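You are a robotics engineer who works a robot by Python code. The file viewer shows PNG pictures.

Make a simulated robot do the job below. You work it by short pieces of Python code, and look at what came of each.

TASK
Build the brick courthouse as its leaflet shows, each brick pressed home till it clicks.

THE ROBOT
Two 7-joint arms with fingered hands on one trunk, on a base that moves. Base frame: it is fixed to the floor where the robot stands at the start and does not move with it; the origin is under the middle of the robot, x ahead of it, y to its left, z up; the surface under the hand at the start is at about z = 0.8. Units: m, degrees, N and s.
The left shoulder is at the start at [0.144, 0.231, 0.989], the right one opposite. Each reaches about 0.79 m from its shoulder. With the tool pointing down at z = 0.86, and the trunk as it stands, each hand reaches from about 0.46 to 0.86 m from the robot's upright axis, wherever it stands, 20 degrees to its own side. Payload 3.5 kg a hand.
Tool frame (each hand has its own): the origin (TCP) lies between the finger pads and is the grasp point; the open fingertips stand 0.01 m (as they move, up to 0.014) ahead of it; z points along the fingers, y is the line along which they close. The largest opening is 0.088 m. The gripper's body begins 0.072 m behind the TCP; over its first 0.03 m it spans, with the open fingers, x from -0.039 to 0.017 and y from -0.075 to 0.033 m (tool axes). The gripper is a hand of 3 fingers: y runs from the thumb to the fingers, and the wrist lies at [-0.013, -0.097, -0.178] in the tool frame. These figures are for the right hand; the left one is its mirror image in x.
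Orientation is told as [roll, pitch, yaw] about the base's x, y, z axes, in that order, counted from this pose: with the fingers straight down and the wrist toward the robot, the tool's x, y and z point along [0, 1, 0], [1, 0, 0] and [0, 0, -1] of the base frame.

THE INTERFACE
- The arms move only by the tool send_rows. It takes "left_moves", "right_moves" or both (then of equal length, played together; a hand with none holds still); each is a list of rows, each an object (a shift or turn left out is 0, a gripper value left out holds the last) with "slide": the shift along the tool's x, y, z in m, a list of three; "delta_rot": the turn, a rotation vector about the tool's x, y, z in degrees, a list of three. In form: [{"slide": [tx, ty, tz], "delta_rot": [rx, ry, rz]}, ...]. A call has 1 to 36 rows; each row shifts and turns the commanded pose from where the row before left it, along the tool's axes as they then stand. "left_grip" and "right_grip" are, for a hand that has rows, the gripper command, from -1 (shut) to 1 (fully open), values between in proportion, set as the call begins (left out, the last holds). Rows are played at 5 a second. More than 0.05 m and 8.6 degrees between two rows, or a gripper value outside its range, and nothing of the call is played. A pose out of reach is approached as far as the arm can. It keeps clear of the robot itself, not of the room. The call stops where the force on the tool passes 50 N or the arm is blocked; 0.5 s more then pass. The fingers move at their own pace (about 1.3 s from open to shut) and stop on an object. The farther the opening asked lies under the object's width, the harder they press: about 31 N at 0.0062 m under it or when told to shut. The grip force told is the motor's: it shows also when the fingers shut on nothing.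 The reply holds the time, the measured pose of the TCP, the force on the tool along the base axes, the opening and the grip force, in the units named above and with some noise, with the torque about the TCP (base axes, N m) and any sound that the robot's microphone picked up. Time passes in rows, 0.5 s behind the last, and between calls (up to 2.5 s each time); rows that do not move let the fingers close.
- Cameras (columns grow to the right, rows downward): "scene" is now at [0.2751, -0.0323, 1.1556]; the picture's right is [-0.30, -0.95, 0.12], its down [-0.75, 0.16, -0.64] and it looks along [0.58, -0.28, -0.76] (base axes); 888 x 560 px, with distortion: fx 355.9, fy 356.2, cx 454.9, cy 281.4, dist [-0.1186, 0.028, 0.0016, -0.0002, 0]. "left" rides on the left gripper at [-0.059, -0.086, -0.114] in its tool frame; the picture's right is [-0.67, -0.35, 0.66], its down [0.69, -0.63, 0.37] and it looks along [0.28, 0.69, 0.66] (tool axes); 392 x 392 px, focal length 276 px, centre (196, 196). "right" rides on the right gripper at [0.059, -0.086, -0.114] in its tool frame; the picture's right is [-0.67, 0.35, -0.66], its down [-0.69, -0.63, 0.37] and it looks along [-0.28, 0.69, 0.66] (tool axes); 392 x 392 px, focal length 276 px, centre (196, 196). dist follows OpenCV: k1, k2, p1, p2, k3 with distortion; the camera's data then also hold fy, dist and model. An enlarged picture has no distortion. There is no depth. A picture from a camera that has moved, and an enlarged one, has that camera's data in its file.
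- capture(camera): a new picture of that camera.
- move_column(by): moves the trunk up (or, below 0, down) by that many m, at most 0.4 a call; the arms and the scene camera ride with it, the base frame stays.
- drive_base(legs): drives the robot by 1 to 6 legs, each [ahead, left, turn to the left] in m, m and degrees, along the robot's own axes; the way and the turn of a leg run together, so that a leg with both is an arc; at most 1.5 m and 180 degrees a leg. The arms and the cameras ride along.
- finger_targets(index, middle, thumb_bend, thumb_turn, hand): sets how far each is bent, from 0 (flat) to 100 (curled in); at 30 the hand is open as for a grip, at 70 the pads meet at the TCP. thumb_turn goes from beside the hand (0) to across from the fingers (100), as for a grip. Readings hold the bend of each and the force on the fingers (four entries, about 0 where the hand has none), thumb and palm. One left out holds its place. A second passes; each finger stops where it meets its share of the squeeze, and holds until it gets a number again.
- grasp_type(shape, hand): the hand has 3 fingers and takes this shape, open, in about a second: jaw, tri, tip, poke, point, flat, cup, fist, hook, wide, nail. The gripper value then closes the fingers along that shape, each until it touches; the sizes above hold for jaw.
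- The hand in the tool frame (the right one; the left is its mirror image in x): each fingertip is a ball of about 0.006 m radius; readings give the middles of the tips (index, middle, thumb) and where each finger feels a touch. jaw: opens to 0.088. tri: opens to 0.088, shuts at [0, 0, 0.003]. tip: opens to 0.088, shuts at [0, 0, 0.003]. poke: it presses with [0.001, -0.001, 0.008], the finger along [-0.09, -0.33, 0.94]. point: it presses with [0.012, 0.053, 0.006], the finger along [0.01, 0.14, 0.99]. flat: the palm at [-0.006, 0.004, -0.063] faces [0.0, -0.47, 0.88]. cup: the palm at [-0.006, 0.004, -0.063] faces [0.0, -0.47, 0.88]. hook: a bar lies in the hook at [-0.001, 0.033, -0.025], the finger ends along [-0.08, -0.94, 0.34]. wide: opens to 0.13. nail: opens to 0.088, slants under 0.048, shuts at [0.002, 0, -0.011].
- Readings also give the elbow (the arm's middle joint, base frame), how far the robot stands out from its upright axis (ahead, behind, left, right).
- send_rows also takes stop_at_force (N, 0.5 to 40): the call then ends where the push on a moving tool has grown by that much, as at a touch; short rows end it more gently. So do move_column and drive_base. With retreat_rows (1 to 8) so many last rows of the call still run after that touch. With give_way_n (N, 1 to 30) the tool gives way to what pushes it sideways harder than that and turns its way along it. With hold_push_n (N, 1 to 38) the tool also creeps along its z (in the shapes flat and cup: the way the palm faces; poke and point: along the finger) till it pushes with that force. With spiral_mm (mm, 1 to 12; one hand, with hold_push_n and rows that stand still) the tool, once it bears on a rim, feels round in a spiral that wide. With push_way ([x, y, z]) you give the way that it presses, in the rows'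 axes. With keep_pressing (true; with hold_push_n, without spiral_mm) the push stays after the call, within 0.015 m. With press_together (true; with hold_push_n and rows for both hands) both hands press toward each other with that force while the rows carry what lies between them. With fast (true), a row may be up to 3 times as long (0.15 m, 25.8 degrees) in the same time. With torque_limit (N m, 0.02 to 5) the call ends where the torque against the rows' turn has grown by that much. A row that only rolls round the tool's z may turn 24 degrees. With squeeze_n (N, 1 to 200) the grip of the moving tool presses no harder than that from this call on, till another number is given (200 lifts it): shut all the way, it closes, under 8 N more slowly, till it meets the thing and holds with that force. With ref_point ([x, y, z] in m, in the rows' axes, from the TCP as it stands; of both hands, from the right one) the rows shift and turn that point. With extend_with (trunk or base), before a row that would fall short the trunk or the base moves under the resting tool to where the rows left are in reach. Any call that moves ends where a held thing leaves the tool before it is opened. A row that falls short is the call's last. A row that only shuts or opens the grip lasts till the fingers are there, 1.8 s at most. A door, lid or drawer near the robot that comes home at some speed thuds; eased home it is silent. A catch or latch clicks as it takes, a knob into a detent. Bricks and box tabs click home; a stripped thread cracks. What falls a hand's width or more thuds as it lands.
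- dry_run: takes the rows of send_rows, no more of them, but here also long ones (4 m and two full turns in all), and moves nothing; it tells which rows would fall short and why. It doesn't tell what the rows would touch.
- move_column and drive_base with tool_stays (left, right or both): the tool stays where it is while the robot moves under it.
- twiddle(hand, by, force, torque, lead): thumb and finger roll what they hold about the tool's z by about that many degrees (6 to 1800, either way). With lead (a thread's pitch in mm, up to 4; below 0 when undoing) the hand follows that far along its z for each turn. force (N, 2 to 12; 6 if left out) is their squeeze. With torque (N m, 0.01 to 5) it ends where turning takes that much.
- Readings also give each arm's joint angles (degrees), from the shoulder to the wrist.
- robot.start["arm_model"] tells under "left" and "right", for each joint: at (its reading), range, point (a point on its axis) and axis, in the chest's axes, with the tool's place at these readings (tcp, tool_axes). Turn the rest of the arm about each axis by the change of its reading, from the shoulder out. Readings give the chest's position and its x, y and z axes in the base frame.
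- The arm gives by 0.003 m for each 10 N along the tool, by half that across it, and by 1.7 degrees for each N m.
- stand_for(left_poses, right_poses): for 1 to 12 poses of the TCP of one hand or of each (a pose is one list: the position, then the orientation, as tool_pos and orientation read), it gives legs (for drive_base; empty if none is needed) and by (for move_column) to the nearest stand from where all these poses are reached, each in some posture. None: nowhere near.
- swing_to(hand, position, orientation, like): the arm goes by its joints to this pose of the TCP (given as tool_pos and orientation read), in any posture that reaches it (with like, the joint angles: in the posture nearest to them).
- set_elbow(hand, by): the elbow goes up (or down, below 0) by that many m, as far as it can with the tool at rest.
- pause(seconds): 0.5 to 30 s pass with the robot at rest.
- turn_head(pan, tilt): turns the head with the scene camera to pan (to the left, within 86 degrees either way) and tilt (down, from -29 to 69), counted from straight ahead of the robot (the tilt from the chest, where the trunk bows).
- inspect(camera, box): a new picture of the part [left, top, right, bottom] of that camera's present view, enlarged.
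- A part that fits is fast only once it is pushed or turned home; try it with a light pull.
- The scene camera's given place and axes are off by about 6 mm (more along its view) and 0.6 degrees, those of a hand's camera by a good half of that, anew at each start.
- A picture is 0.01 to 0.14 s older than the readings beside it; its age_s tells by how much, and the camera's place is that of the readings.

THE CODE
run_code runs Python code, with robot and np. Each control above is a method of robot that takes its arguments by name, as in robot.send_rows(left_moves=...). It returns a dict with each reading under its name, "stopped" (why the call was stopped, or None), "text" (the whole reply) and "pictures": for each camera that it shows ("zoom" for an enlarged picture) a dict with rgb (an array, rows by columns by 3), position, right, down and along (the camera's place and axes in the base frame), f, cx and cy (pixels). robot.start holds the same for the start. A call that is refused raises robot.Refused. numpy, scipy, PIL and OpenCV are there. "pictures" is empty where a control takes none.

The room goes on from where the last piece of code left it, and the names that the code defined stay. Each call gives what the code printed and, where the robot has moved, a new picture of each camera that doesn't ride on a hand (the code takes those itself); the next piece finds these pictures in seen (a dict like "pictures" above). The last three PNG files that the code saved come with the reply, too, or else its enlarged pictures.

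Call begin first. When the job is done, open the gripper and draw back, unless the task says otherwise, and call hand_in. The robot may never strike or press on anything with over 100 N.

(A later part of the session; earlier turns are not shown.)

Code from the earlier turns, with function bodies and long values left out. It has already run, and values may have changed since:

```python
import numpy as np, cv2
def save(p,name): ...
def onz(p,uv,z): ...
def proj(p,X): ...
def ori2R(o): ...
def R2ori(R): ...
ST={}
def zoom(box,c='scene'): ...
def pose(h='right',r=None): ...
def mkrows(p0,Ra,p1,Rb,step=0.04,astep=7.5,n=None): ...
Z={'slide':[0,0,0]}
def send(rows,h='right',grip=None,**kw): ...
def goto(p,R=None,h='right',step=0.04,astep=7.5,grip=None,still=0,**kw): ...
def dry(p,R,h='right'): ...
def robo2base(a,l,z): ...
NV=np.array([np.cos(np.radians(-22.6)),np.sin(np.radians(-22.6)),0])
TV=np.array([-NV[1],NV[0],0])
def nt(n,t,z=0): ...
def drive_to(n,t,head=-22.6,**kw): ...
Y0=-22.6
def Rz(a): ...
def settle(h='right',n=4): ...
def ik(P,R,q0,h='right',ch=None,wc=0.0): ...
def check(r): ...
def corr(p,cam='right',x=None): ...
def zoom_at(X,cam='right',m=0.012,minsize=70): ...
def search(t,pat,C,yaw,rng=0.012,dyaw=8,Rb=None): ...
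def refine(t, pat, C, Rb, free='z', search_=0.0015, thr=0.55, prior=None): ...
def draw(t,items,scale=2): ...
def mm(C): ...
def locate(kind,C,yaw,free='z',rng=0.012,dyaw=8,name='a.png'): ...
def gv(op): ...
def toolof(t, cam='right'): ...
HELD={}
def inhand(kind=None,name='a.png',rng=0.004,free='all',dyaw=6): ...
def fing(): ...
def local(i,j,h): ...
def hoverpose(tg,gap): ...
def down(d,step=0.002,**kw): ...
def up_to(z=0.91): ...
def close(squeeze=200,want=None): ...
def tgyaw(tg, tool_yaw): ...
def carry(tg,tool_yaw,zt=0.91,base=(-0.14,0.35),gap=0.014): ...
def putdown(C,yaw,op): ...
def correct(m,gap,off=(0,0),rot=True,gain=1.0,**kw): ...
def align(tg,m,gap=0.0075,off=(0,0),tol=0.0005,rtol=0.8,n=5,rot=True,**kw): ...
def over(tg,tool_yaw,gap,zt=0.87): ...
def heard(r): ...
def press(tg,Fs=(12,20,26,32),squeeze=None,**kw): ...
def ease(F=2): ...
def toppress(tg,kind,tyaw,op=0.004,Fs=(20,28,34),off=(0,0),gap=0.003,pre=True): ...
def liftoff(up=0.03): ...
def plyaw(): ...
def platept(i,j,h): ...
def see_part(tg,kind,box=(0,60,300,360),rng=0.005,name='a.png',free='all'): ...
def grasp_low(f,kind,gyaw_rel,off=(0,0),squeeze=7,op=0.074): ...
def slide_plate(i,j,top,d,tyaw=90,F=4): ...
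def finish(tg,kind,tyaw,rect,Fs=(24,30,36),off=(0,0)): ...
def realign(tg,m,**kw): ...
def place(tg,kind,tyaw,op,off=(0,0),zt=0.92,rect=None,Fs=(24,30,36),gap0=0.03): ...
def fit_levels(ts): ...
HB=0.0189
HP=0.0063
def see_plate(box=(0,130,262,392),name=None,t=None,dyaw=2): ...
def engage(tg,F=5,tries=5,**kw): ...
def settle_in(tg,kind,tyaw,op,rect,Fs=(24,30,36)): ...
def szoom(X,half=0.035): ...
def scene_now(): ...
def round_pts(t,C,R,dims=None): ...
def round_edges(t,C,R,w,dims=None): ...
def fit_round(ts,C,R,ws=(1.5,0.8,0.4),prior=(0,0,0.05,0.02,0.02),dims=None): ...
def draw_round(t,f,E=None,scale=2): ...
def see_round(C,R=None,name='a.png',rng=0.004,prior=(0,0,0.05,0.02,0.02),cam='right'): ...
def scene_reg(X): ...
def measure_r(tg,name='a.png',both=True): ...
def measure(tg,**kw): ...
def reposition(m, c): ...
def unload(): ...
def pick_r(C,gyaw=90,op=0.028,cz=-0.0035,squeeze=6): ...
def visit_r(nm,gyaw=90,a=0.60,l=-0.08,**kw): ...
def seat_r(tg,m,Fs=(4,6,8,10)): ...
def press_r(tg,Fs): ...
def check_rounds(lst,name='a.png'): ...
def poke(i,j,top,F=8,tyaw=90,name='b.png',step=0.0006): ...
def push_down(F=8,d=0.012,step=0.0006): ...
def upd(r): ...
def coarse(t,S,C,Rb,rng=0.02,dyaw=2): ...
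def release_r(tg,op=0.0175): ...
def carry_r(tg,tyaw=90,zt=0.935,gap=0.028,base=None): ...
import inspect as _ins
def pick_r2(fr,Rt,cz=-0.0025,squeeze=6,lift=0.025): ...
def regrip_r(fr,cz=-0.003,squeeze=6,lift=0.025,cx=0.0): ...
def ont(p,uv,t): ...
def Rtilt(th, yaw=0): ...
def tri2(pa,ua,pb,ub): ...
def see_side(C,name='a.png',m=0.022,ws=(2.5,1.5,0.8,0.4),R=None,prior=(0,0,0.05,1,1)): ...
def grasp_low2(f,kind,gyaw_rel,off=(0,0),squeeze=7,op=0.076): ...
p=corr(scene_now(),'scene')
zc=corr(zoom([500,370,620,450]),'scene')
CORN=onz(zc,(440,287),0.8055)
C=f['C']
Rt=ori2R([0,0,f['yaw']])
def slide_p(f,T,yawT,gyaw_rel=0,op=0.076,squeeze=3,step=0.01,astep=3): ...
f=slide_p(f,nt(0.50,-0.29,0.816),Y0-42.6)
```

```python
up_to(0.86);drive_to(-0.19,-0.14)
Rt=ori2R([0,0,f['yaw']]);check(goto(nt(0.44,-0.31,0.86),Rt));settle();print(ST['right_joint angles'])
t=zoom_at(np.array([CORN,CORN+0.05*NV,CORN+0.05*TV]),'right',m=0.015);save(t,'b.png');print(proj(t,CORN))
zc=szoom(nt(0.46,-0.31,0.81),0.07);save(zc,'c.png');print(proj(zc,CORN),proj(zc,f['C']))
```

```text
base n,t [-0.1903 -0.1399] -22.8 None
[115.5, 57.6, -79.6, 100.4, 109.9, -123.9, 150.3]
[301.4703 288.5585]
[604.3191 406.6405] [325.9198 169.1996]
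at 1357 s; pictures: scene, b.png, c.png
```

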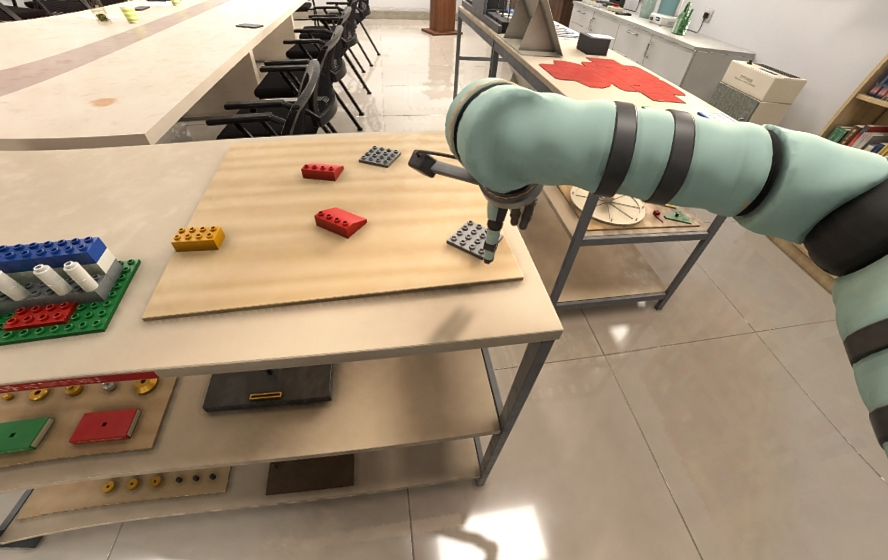

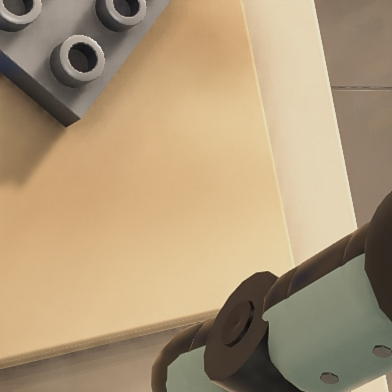

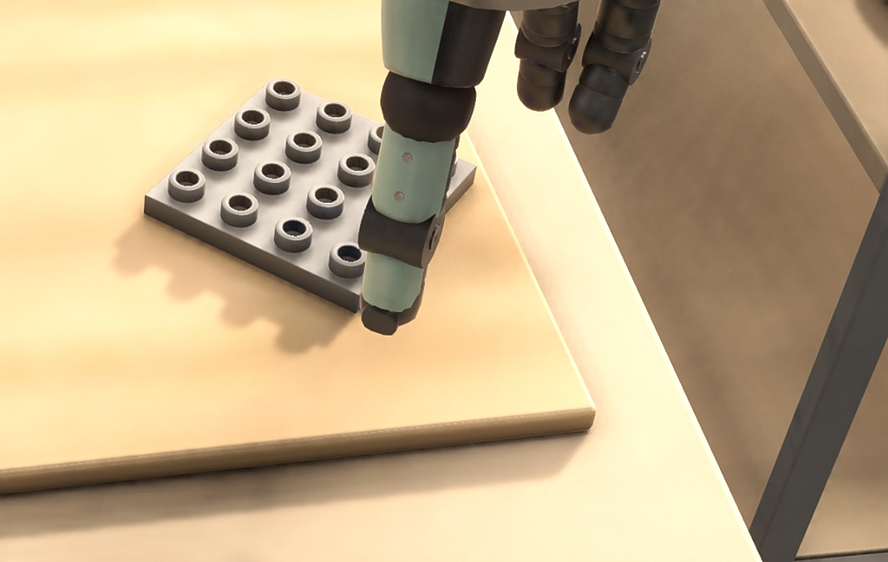

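```python
C1=onz(t,(301,296),0.8055);C2=onz(zc,(595,409),0.8055);print(mm(C1),mm(C2),mm(onz(t,(242,0),0.8055)),mm(onz(t,(0,362),0.8055)))
CORN=(C1+C2)/2
DIAG=np.cos(np.radians(47.4))*NV+np.sin(np.radians(47.4))*TV
TC=CORN+0.020*DIAG;TC[2]=0.816;print(mm(TC))
C=f['C'];check(goto([C[0],C[1],0.845],Rt));settle();f=locate('p',C,f['yaw'],'z',rng=0.008,dyaw=4)
f=slide_p(f,TC,Y0-42.6,step=0.005)
zc=szoom(TC,0.06);save(zc,'c.png');print(proj(zc,CORN))
```

```text
[ 417.5 -341.8  805.5] [ 418.5 -339.7  805.5] [ 486.3 -338.2  805.5] [ 415.1 -275.5  805.5]
[ 431.5 -326.   816. ]
part [ 499.1 -289.   816.1] yaw -41.87 n 13 err 0.022 0.12 score 10.74
down [ 497.6 -288.8  817.4] [0.2, 0.0, 1.5]
   tips [[7.0, 35.8, 2.9], [-7.2, 37.0, 2.3], [-0.1, -36.0, 2.5]] forces [2.0, 2.2, 0.0, 0.0, 3.5, 0.0] open 0.0579 gf 3.2 ['right_touch: [[0.0067, 0.032, 0.0037], [-0.0079, 0.0333, 0.0061], [0.0006, -0.0326, 0.0024]]']
slid None [ 429.9 -325.7  816.6] [0.8, 0.0, 0.7] [110.3, 59.6, -80.9, 104.6, 104.1, -120.3, 151.6]
   tips [[8.0, 36.1, 3.1], [-7.2, 37.0, 2.3], [1.7, -36.3, 1.5]] forces [1.9, 1.4, 0.1, 0.0, 3.3, 0.0] open 0.0575 gf 2.8 ['right_touch: [[0.0082, 0.0317, 0.0029], [-0.0072, 0.0327, 0.003], [0.0016, -0.0321, 0.003]]']
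part [ 432.7 -327.3  816.1] yaw -42.16 n 14 err 0.04 0.13 score 11.01
[512.7495 358.6644]
at 1374 s; pictures: scene, a.png, c.png
```

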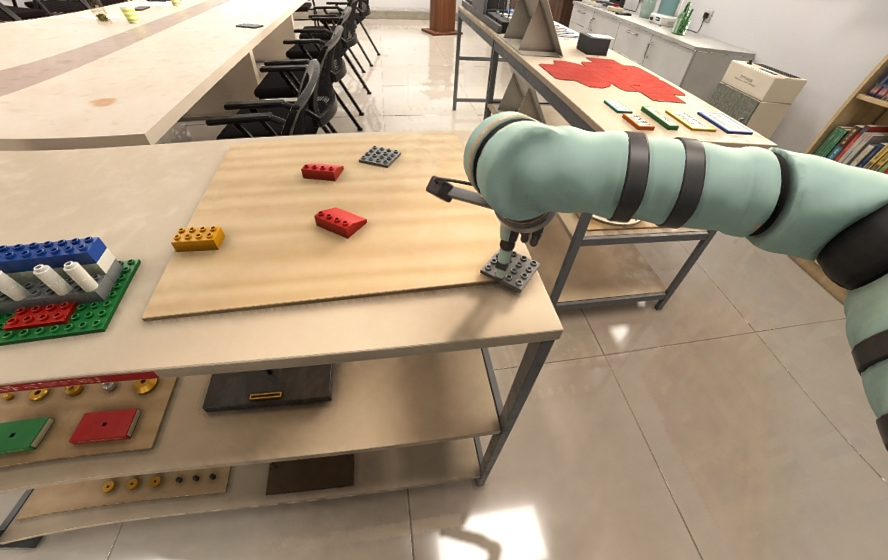

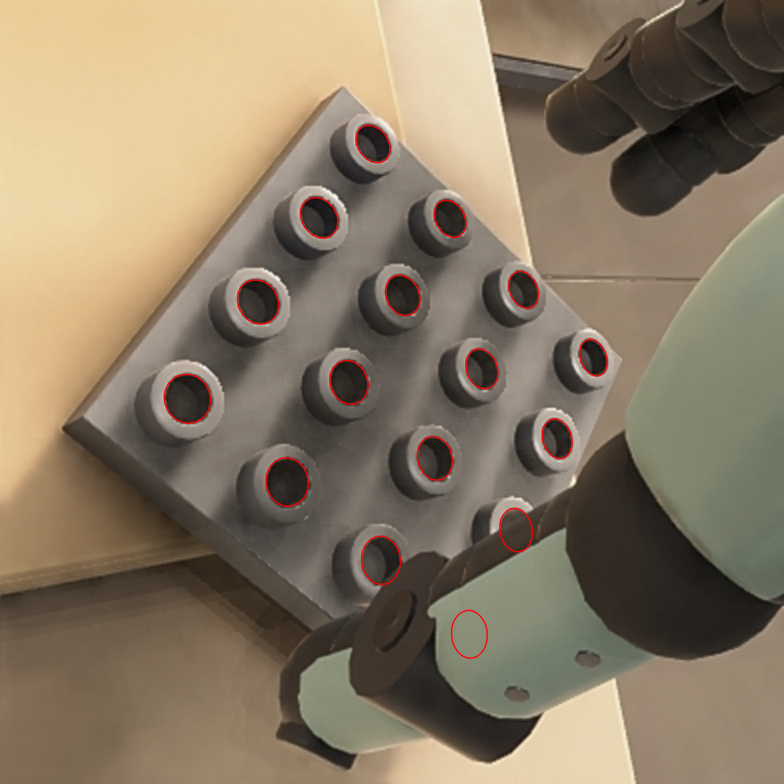

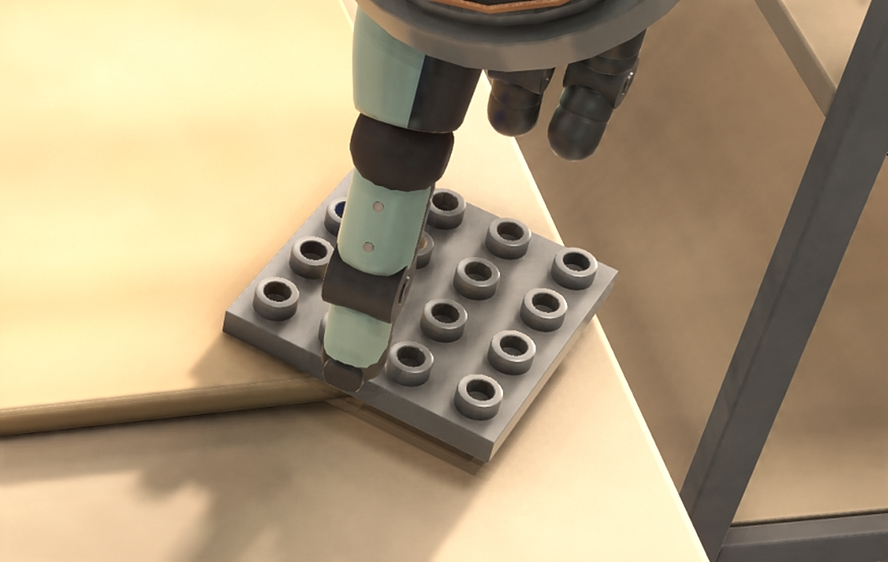

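```python
def grip_corner(f,dz=-0.0036,squeeze=8,op=0.076):
    C=f['C'];Rt=ori2R([0,0,f['yaw']]);G=C-Rt[:,1]*0.001
    P,R=toolof(f['t'])
    check(send(mkrows(P,R,[G[0],G[1],C[2]+0.006],Rt,0.006),grip=gv(op)));settle()
    r=goto([G[0],G[1],0.816+dz],Rt,step=0.0015,stop_at_force=2.5);settle();print('at',mm(pose()[0]),r['stopped'],ST['right_ft_force'])
    assert not r['stopped']
    f2=locate('p',C,f['yaw'],'z',rng=0.003,dyaw=3,name='b.png');P,R=toolof(f2['t']);print('in tool',(R.T@(f2['C']-P)*1000).round(1))
    r=send([Z]*3,grip=gv(0.068),squeeze_n=3);r=send([Z]*4,grip=-1,squeeze_n=3);close(squeeze);fing()
    P,R=pose();HELD.update(kind='p',c=R.T@(C-P),R=R.T@f['R'])
    r=goto(P+[0,0,0.006],step=0.002);settle();fing();fi=inhand(rng=0.006,dyaw=10);return fi
fi=grip_corner(f)
```

```text
at [ 432.7 -324.4  814.7] None [-0.1, -0.6, -0.5]
part [ 433.2 -326.7  815.9] yaw -42.09 n 11 err 0.05 0.15 score 8.49
in tool [-1.8  2.1 -1.5]
closed 0 0.0589 7.6 [-0.4, -0.7, 0.7]
   tips [[7.9, 35.2, 2.8], [-7.3, 36.4, 3.5], [-0.3, -36.0, 1.9]] forces [4.9, 3.5, 0.0, 0.0, 8.0, 0.0] open 0.0589 gf 7.6 ['right_touch: [[0.0081, 0.0316, 0.0033], [-0.0068, 0.0328, 0.0035], [0.0001, -0.0319, 0.0025]]']
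   tips [[7.9, 35.2, 2.8], [-7.3, 36.4, 3.5], [-0.3, -36.0, 1.9]] forces [4.5, 3.6, 0.0, 0.0, 8.1, 0.0] open 0.0589 gf 8.2 ['right_touch: [[0.008, 0.0325, 0.003], [-0.0072, 0.0318, 0.0029], [0.0001, -0.0321, 0.0018]]']
in hand c [-1.55  2.02 -1.88] tilt [-1.08 -0.99] yaw -41.55 n 11 err 0.02 0.06
at 1384 s; pictures: scene, b.png, a.png
```

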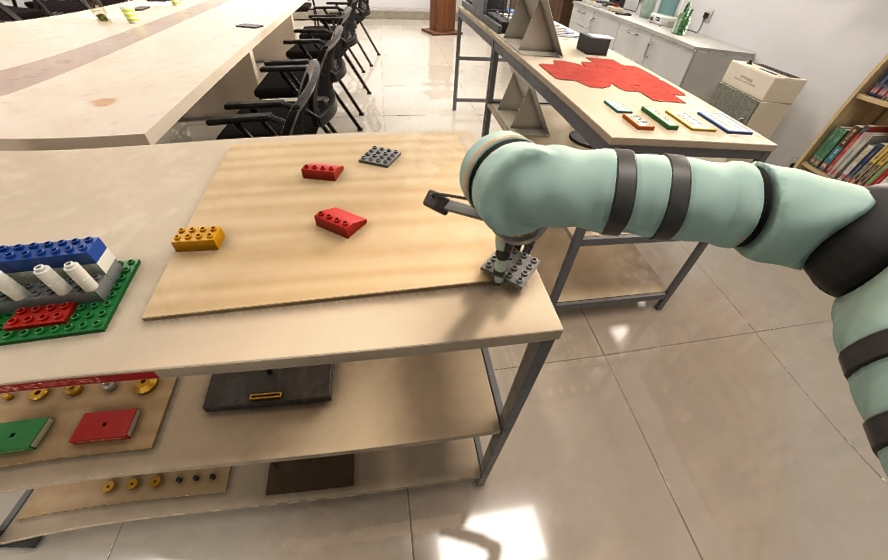

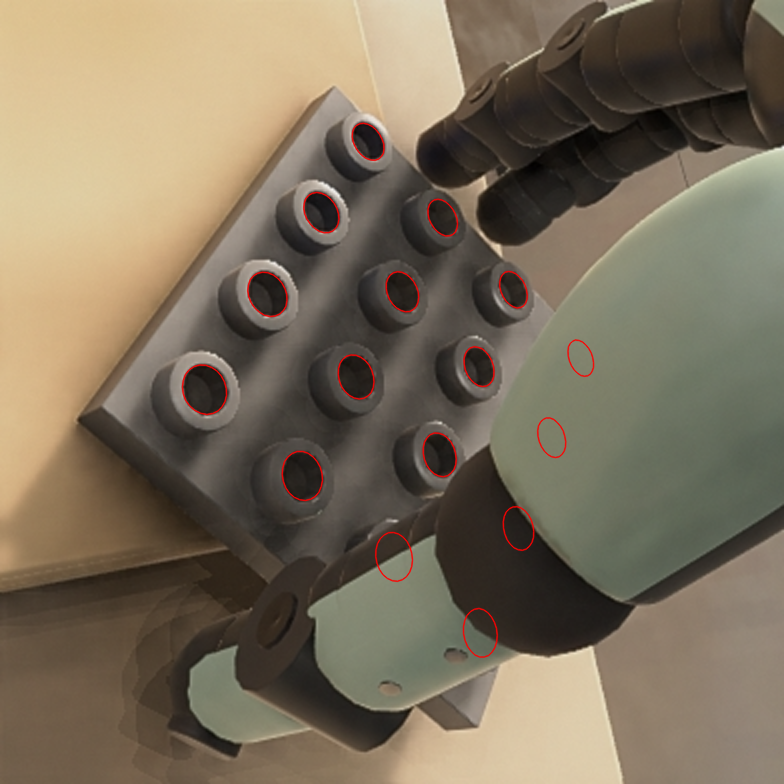

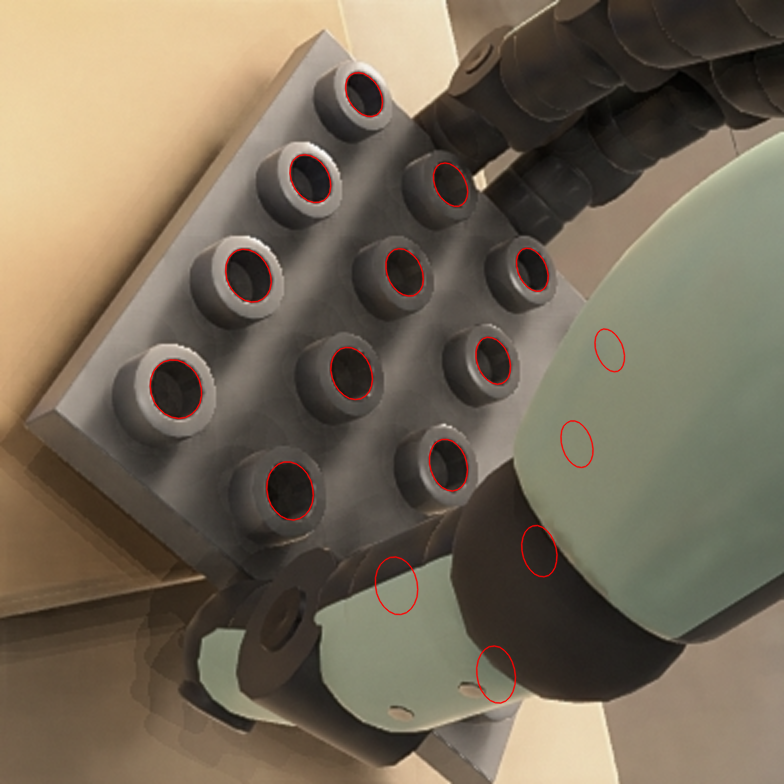

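```python
r=down(0.010,0.001,stop_at_force=1.5);print(r['stopped'] is not None,mm(pose()[0]),r['right_ft_force'])
r=send([Z]*3,grip=-1,squeeze_n=1);r=send([Z]*3,grip=gv(0.072));settle()
def deepen(f,cz=-0.004,n=4):
    for k in range(n):
        f=locate('p',f['C'],f['yaw'],'z',rng=0.004,dyaw=3,name='b.png');P,R=toolof(f['t']);c=R.T@(f['C']-P);print('in tool',(c*1000).round(1),ST['right_ft_force'])
        e=c-np.array([-0.0005,0.002,cz])
        if abs(e[2])<0.0006 and np.abs(e).max()<0.0014: break
        r=send(mkrows(P,R,P+R@e,R,0.002)+[Z]);settle()
    return f
f=deepen(f)
def close_lift(f,squeeze=8):
    r=send([Z]*3,grip=gv(0.067),squeeze_n=3);r=send([Z]*4,grip=-1,squeeze_n=3);close(squeeze);fing()
    P,R=pose();HELD.update(kind='p',c=R.T@(f['C']-P),R=R.T@f['R'])
    r=goto(P+[0,0,0.008],step=0.002);settle();fing();return inhand(rng=0.006,dyaw=10)
fi=close_lift(f)
```

```text
True [ 432.7 -325.1  814.2] [0.4, 0.1, 0.6]
part [ 432.  -327.1  815.5] yaw -42.27 n 11 err 0.046 0.14 score 8.41
in tool [-1.8  2.2 -1.8] [0.0, 0.8, 0.1]
part [ 431.9 -327.1  815.6] yaw -42.22 n 11 err 0.052 0.13 score 8.66
in tool [-0.3  1.3 -3.2] [1.1, -0.5, -0.4]
part [ 431.8 -326.1  816.2] yaw -42.15 n 11 err 0.051 0.17 score 8.52
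in tool [ 0.   2.2 -4.5] [0.5, -0.1, -0.4]
closed 0 0.0515 8.1 [0.0, -1.8, 0.4]
   tips [[6.7, 33.5, 2.7], [-7.0, 27.9, 3.0], [-0.3, -32.4, 2.9]] forces [7.0, 1.7, 0.0, 0.1, 7.1, 0.0] open 0.0515 gf 8.1 ['right_touch: [[0.0089, 0.0317, -0.0038], [-0.0073, 0.0344, -0.009], [-0.0014, -0.03, -0.0007]]']
   tips [[6.5, 33.0, 3.3], [-7.1, 27.5, 3.3], [0.9, -33.7, 2.5]] forces [6.5, 1.1, 0.0, 0.0, 7.7, 0.0] open 0.0523 gf 7.6 ['right_touch: [[0.0072, 0.0331, -0.009], [-0.0062, 0.0332, -0.0091], [0.0001, -0.0297, -0.0007]]']
in hand c [  1.72   1.78 -10.97] tilt [-2.41  9.41] yaw -39.48 n 11 err 0.014 0.12
at 1397 s; pictures: scene, b.png, a.png
```

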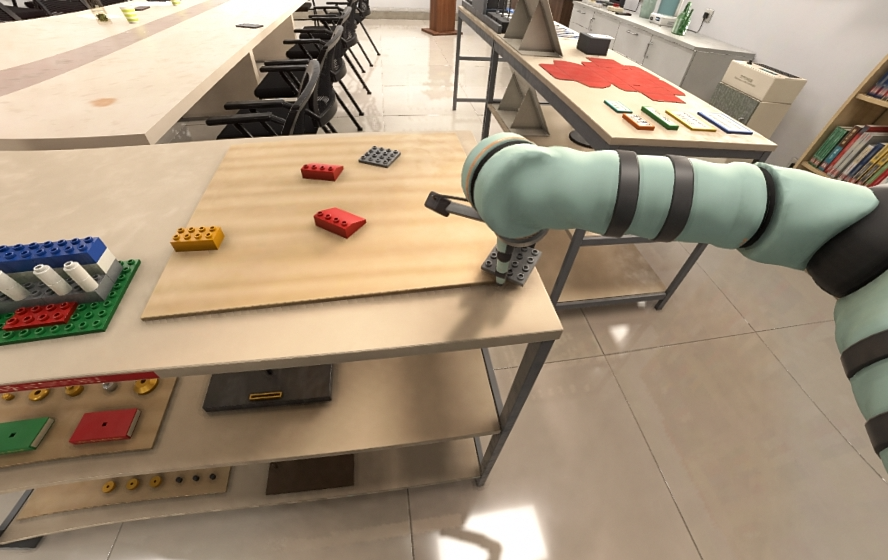

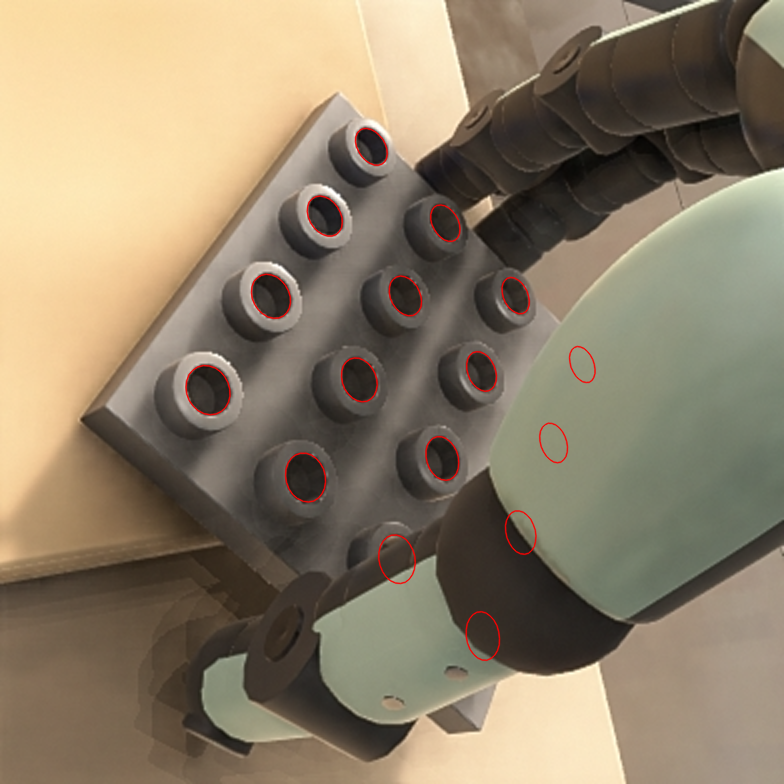

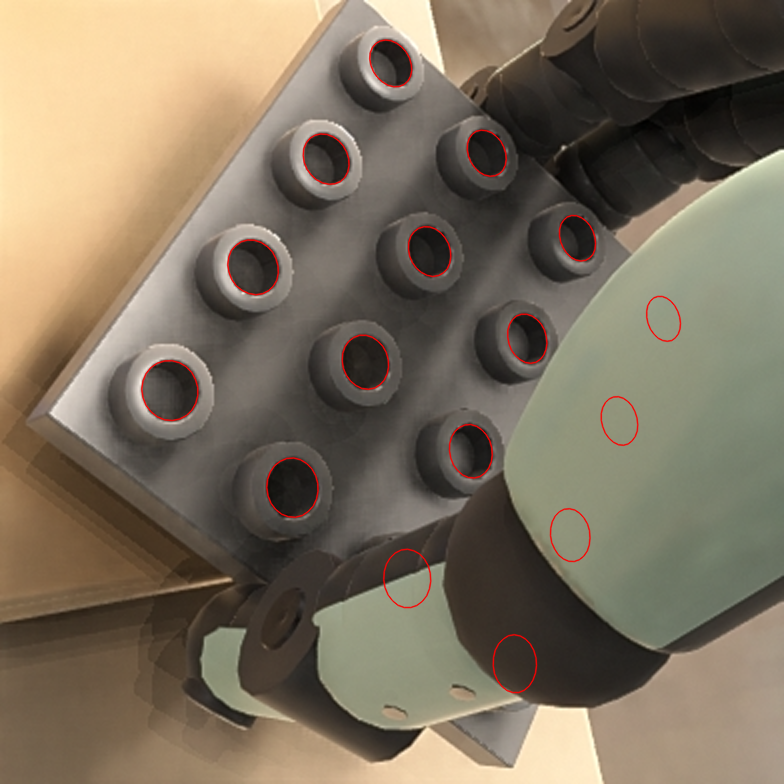

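```python
P,R=pose();check(goto(P+[0,0,0.005],step=0.003));check(goto(nt(0.47,-0.29,P[2]+0.005),step=0.006));
r=down(0.012,0.001,stop_at_force=2);print(r['stopped'] is not None,mm(pose()[0]),r['right_ft_force'])
r=send([Z]*3,grip=-1,squeeze_n=1)
for op in (0.055,0.059,0.063,0.068,0.076):
    r=send([Z]*2,grip=gv(op));print(op,r['right_opening'],heard(r))
settle();P,R=pose();check(goto(P+[0,0,0.02],step=0.005));settle()
f=locate('p',nt(0.47,-0.29,0.816),Y0-41,'z',rng=0.008,dyaw=8)
```

```text
True [ 469.8 -289.8  817.1] [-0.1, -1.1, -0.1]
0.055 0.0544 None
0.059 0.0582 None
0.063 0.0615 None
0.068 0.067 None
0.076 0.0736 None
part [ 473.7 -291.6  816.5] yaw -40.92 n 13 err 0.033 0.1 score 11.06
at 1410 s; pictures: scene, a.png
```

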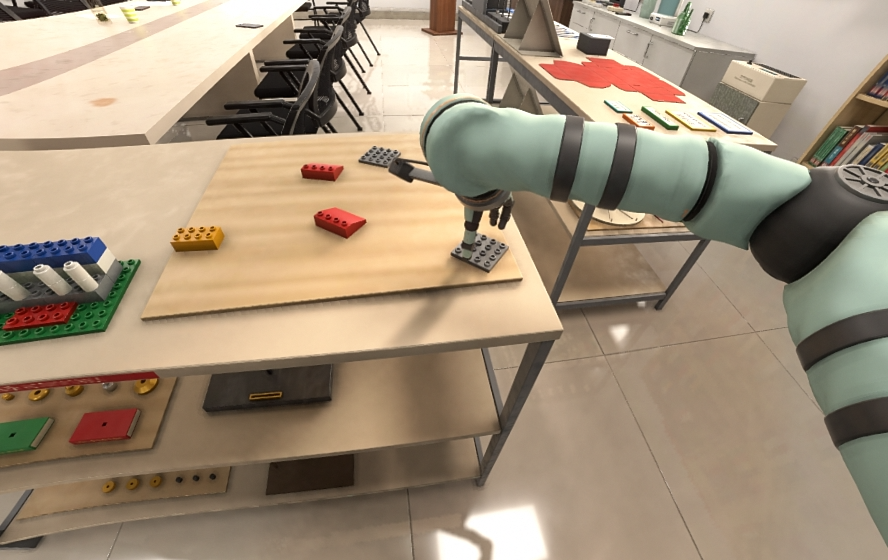

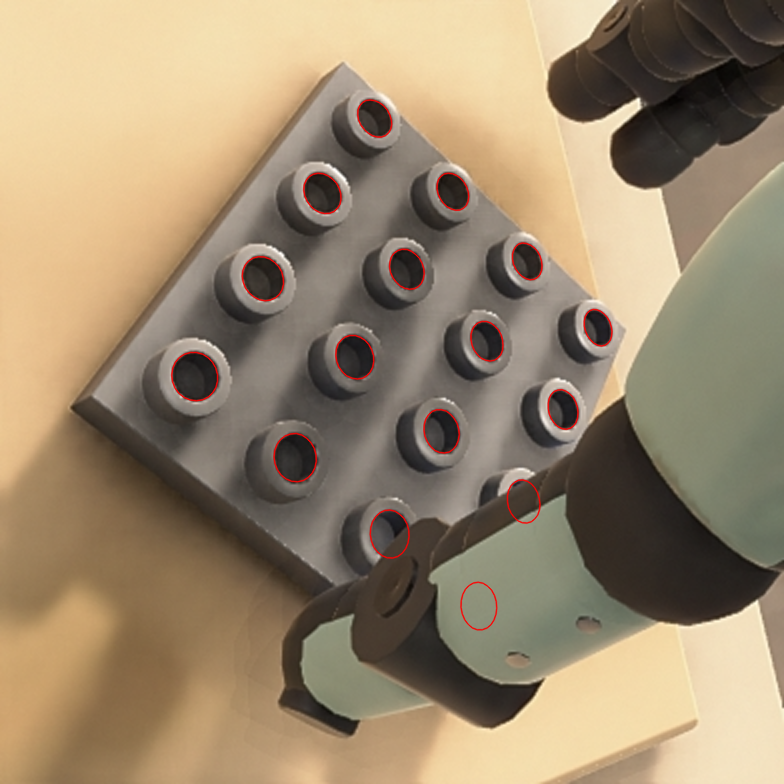

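```python
f=slide_p(f,TC,Y0-42.6,step=0.005)
def lower_corner(f,cz=-0.0023):
    C=f['C'];Rt=ori2R([0,0,f['yaw']]);G=C-Rt[:,1]*0.002
    P,R=toolof(f['t'])
    check(send(mkrows(P,R,[G[0],G[1],C[2]+0.004],Rt,0.006),grip=gv(0.074)));settle()
    return deepen(f,cz,5)
f=lower_corner(f)
```

```text
down [ 472.8 -291.7  818.3] [0.2, -0.5, 0.7]
   tips [[7.2, 36.3, 3.5], [-8.2, 36.5, 3.3], [0.0, -36.6, 1.8]] forces [2.4, 1.2, 0.0, 0.0, 3.8, 0.0] open 0.0572 gf 3.2 ['right_touch: [[0.0073, 0.0318, 0.0044], [-0.0097, 0.0335, 0.006], [-0.0001, -0.0317, 0.0043]]']
slid None [ 431.  -326.1  817.6] [-0.3, 0.4, 1.4] [110.6, 60.1, -81.5, 105.1, 103.2, -118.7, 150.8]
   tips [[8.2, 35.0, 2.9], [-8.2, 36.5, 3.3], [0.0, -36.6, 1.8]] forces [2.6, 1.1, 0.0, 0.0, 3.5, 0.0] open 0.0571 gf 3.2 ['right_touch: [[0.0084, 0.0325, 0.0045], [-0.0086, 0.0318, 0.0046], [0.0002, -0.0319, 0.0026]]']
part [ 432.9 -327.3  814.5] yaw -41.77 n 13 err 0.041 0.16 score 10.02
part [ 432.8 -326.8  816.1] yaw -41.81 n 11 err 0.057 0.14 score 8.59
in tool [0.2 2.5 3.6] [-0.3, 0.1, 0.8]
part [ 432.2 -325.9  816. ] yaw -41.58 n 11 err 0.08 0.15 score 8.56
in tool [-0.6  2.  -2.4] [-0.6, -0.5, 0.1]
at 1426 s; pictures: scene, a.png, b.png
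```

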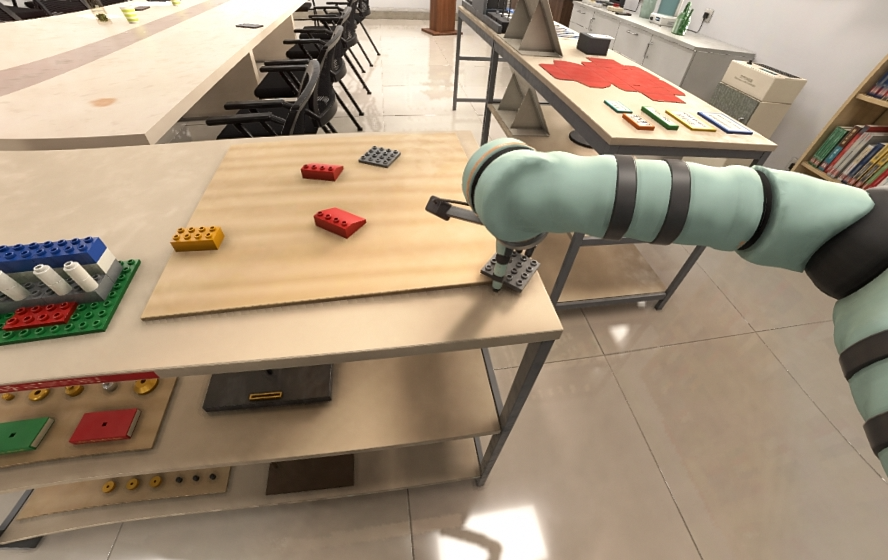

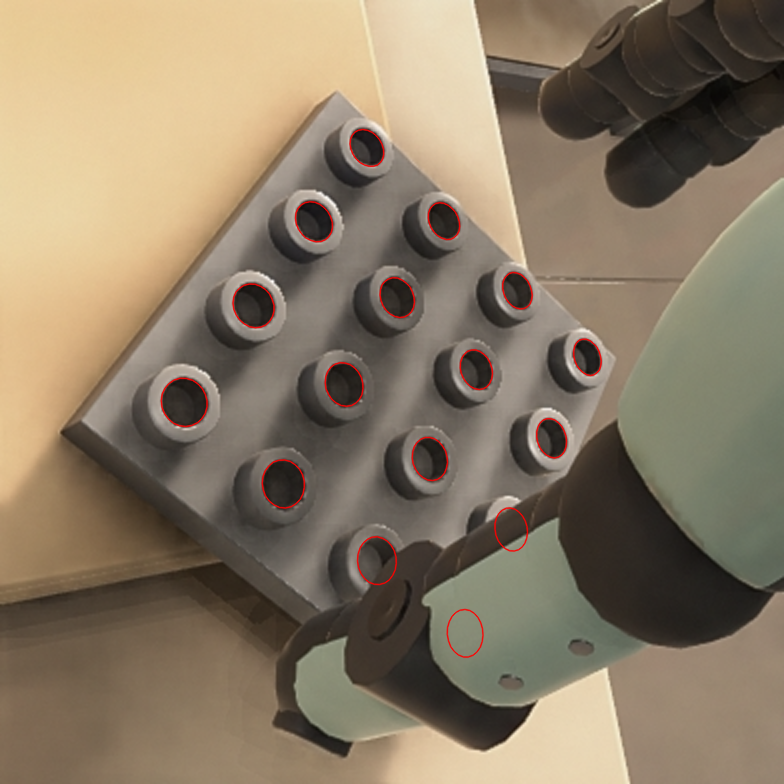

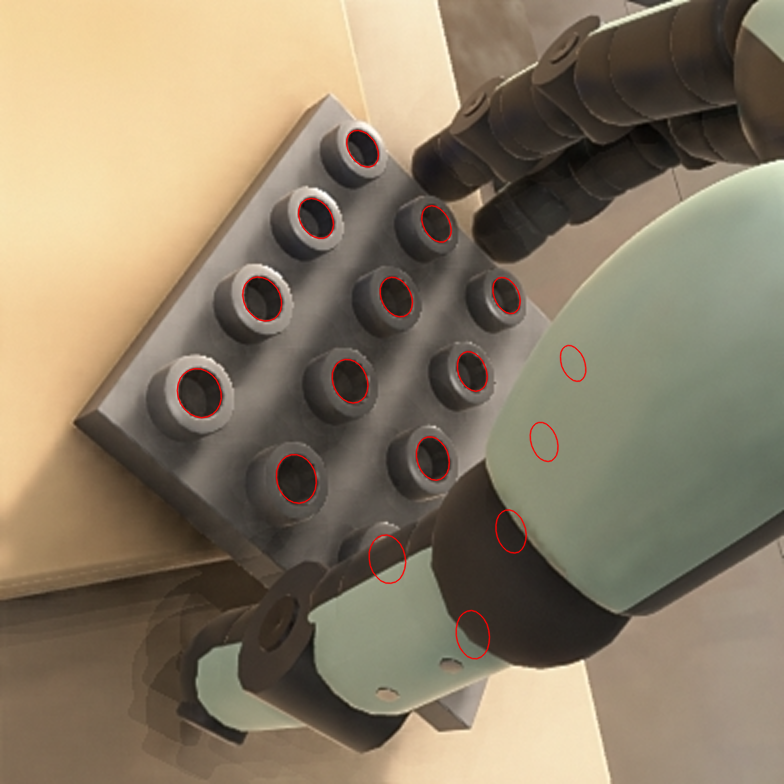

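```python
fi=close_lift(f,squeeze=6)
P,R=pose();check(goto(nt(0.47,-0.28,P[2]+0.004),step=0.01));upd(robot.pause(seconds=5));fing();fi=inhand(rng=0.006,dyaw=10)
```

```text
closed 0 0.06 6.4 [0.4, -0.2, 0.3]
   tips [[6.8, 35.9, 4.8], [-7.8, 36.0, 2.7], [0.5, -36.8, 3.1]] forces [3.3, 2.6, 0.0, 0.0, 6.1, 0.0] open 0.06 gf 6.4 ['right_touch: [[0.0072, 0.0321, 0.0032], [-0.0082, 0.0322, 0.0023], [-0.0003, -0.0318, 0.0017]]']
   tips [[6.8, 35.9, 4.8], [-7.8, 36.0, 2.7], [0.5, -36.8, 3.1]] forces [3.3, 2.6, 0.0, 0.0, 6.0, 0.0] open 0.06 gf 5.9 ['right_touch: [[0.007, 0.0313, 0.0027], [-0.0087, 0.0322, 0.003], [-0.0002, -0.0319, 0.0023]]']
in hand c [-0.53  2.28 -2.59] tilt [ 0.45 -0.38] yaw -41.19 n 11 err 0.02 0.1
   tips [[6.8, 35.9, 4.8], [-7.6, 36.2, 4.6], [0.5, -36.8, 3.1]] forces [3.3, 2.8, 0.0, 0.0, 6.1, 0.0] open 0.0601 gf 6.6 ['right_touch: [[0.0071, 0.0323, 0.003], [-0.0078, 0.0317, 0.0031], [0.0003, -0.0323, 0.0018]]']
in hand c [-0.52  2.04 -2.76] tilt [-0.38 -1.19] yaw -41.95 n 11 err 0.035 0.09
at 1438 s; pictures: scene, a.png
```

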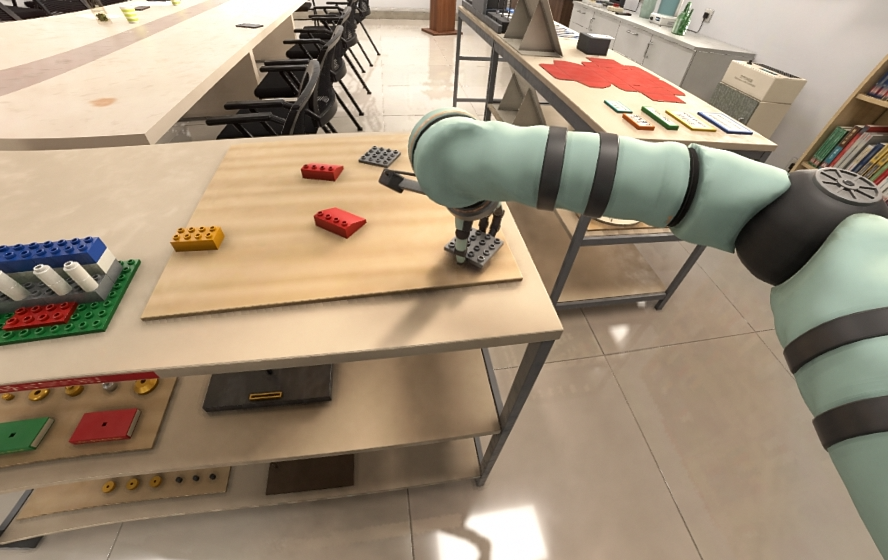

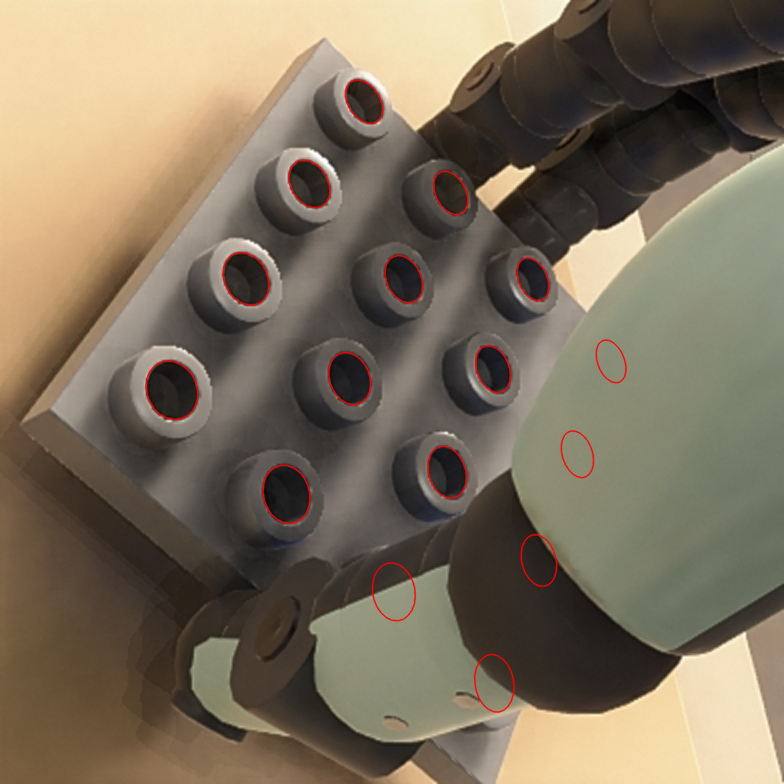

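```python
tg=dict(i=2.5,j=4.5,top=3*HB+HP,H=HP,yaw=0,sym=(0,90,180,270))
P,R=pose();check(goto([P[0],P[1],0.87],step=0.012));check(goto(robo2base(0.66,-0.12,0.93),ori2R([0,0,Y0]),step=0.02,astep=4))
fi=inhand(rng=0.004,dyaw=6)
drive_to(-0.17,0.41);fing()
tgyaw(tg,plyaw()-Y0);P1,R1=hoverpose(tg,0.028);print(tg,mm(P1),R2ori(R1))
check(goto([P1[0],P1[1],0.93],R1,step=0.02));check(goto(P1,R1,step=0.008));settle();print(ST['right_joint angles'])
m=measure(tg)
```

```text
in hand c [-0.54  2.06 -2.83] tilt [0.77 0.04] yaw -0.14 n 11 err 0.017 0.05
base n,t [-0.1646  0.4069] -23.3 None
   tips [[8.1, 36.2, 2.5], [-8.0, 35.8, 4.6], [-0.4, -35.7, 3.7]] forces [3.5, 2.7, 0.1, 0.0, 6.0, 0.0] open 0.0595 gf 5.7 ['right_touch: [[0.0086, 0.0323, 0.0032], [-0.0081, 0.0325, 0.0031], [-0.0003, -0.0323, 0.0023]]']
{'i': 2.5, 'j': 4.5, 'top': 0.063, 'H': 0.0063, 'yaw': 0, 'sym': (0, 90, 180, 270)} [454.7 319.  896.9] [  0.2918  -0.7448 -18.2708]
[108.9, 55.6, -63.5, 103.8, 96.6, -102.6, 99.7]
err n,t,z [-2.45  1.46 27.26] rot [ 1.76 -0.36  0.2 ] | hand c [-1.   2.3 -2.6] | studs 23/11 fit 0.038/0.008 plate [445.3 286.9 808.7] 4.61 F [-0.4, -0.5, 0.7]
at 1449 s; pictures: scene, a.png
```

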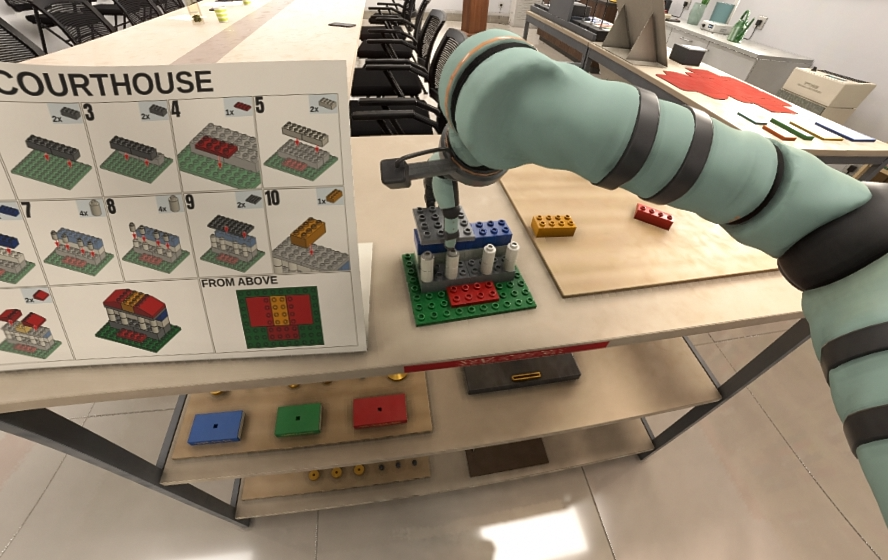

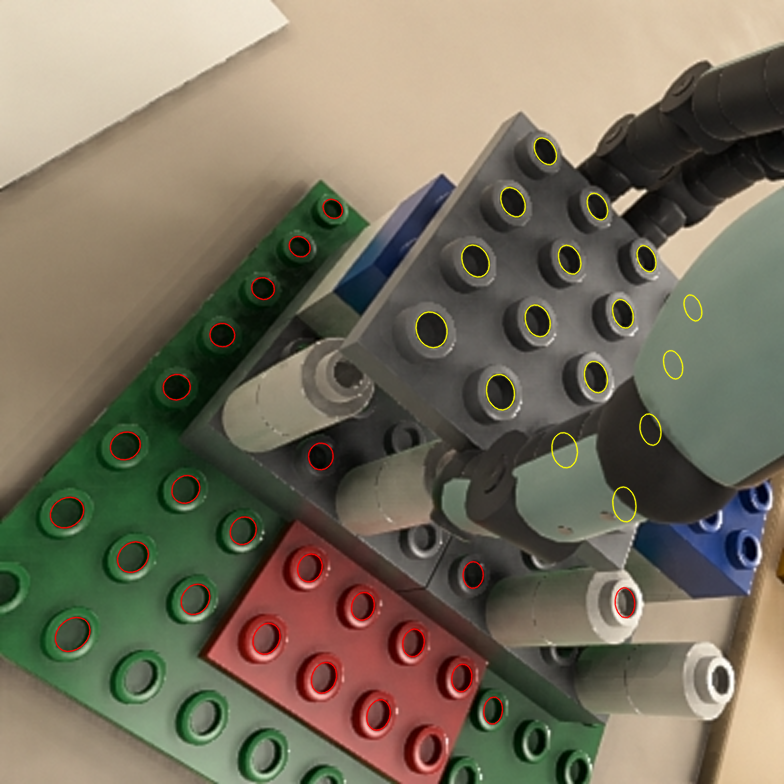

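```python
m=align(tg,m,0.016,tol=0.001,n=2);m=align(tg,m,0.008,tol=0.0005,n=3)
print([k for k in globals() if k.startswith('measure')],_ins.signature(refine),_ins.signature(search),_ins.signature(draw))
fp=m['fp'];t=corr(zoom([130,200,322,392],'right'),'right')
tops=np.array([local(i,j,3*HB) for i,j in [(6,3),(8,3),(7,5),(8,5),(8,6),(6,5)]])
save(draw(t,[(tops,fp['C'],fp['R'],(255,0,0))]),'b.png')
zs=szoom(platept(3.5,4.5,3*HB),0.05);save(zs,'c.png')
```

```text
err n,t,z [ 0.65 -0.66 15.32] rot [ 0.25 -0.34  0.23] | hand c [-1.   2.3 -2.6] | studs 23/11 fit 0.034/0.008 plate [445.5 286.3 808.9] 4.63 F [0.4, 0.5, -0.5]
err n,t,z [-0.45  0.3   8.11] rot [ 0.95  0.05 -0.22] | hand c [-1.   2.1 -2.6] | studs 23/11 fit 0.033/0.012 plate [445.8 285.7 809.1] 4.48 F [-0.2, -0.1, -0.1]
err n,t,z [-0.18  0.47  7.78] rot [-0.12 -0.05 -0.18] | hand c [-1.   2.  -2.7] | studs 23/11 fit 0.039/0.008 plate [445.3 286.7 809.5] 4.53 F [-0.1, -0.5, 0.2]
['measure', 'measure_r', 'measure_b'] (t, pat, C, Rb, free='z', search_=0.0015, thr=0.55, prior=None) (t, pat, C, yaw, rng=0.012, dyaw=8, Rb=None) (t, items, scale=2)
at 1453 s; pictures: scene, a.png, b.png, c.png
```

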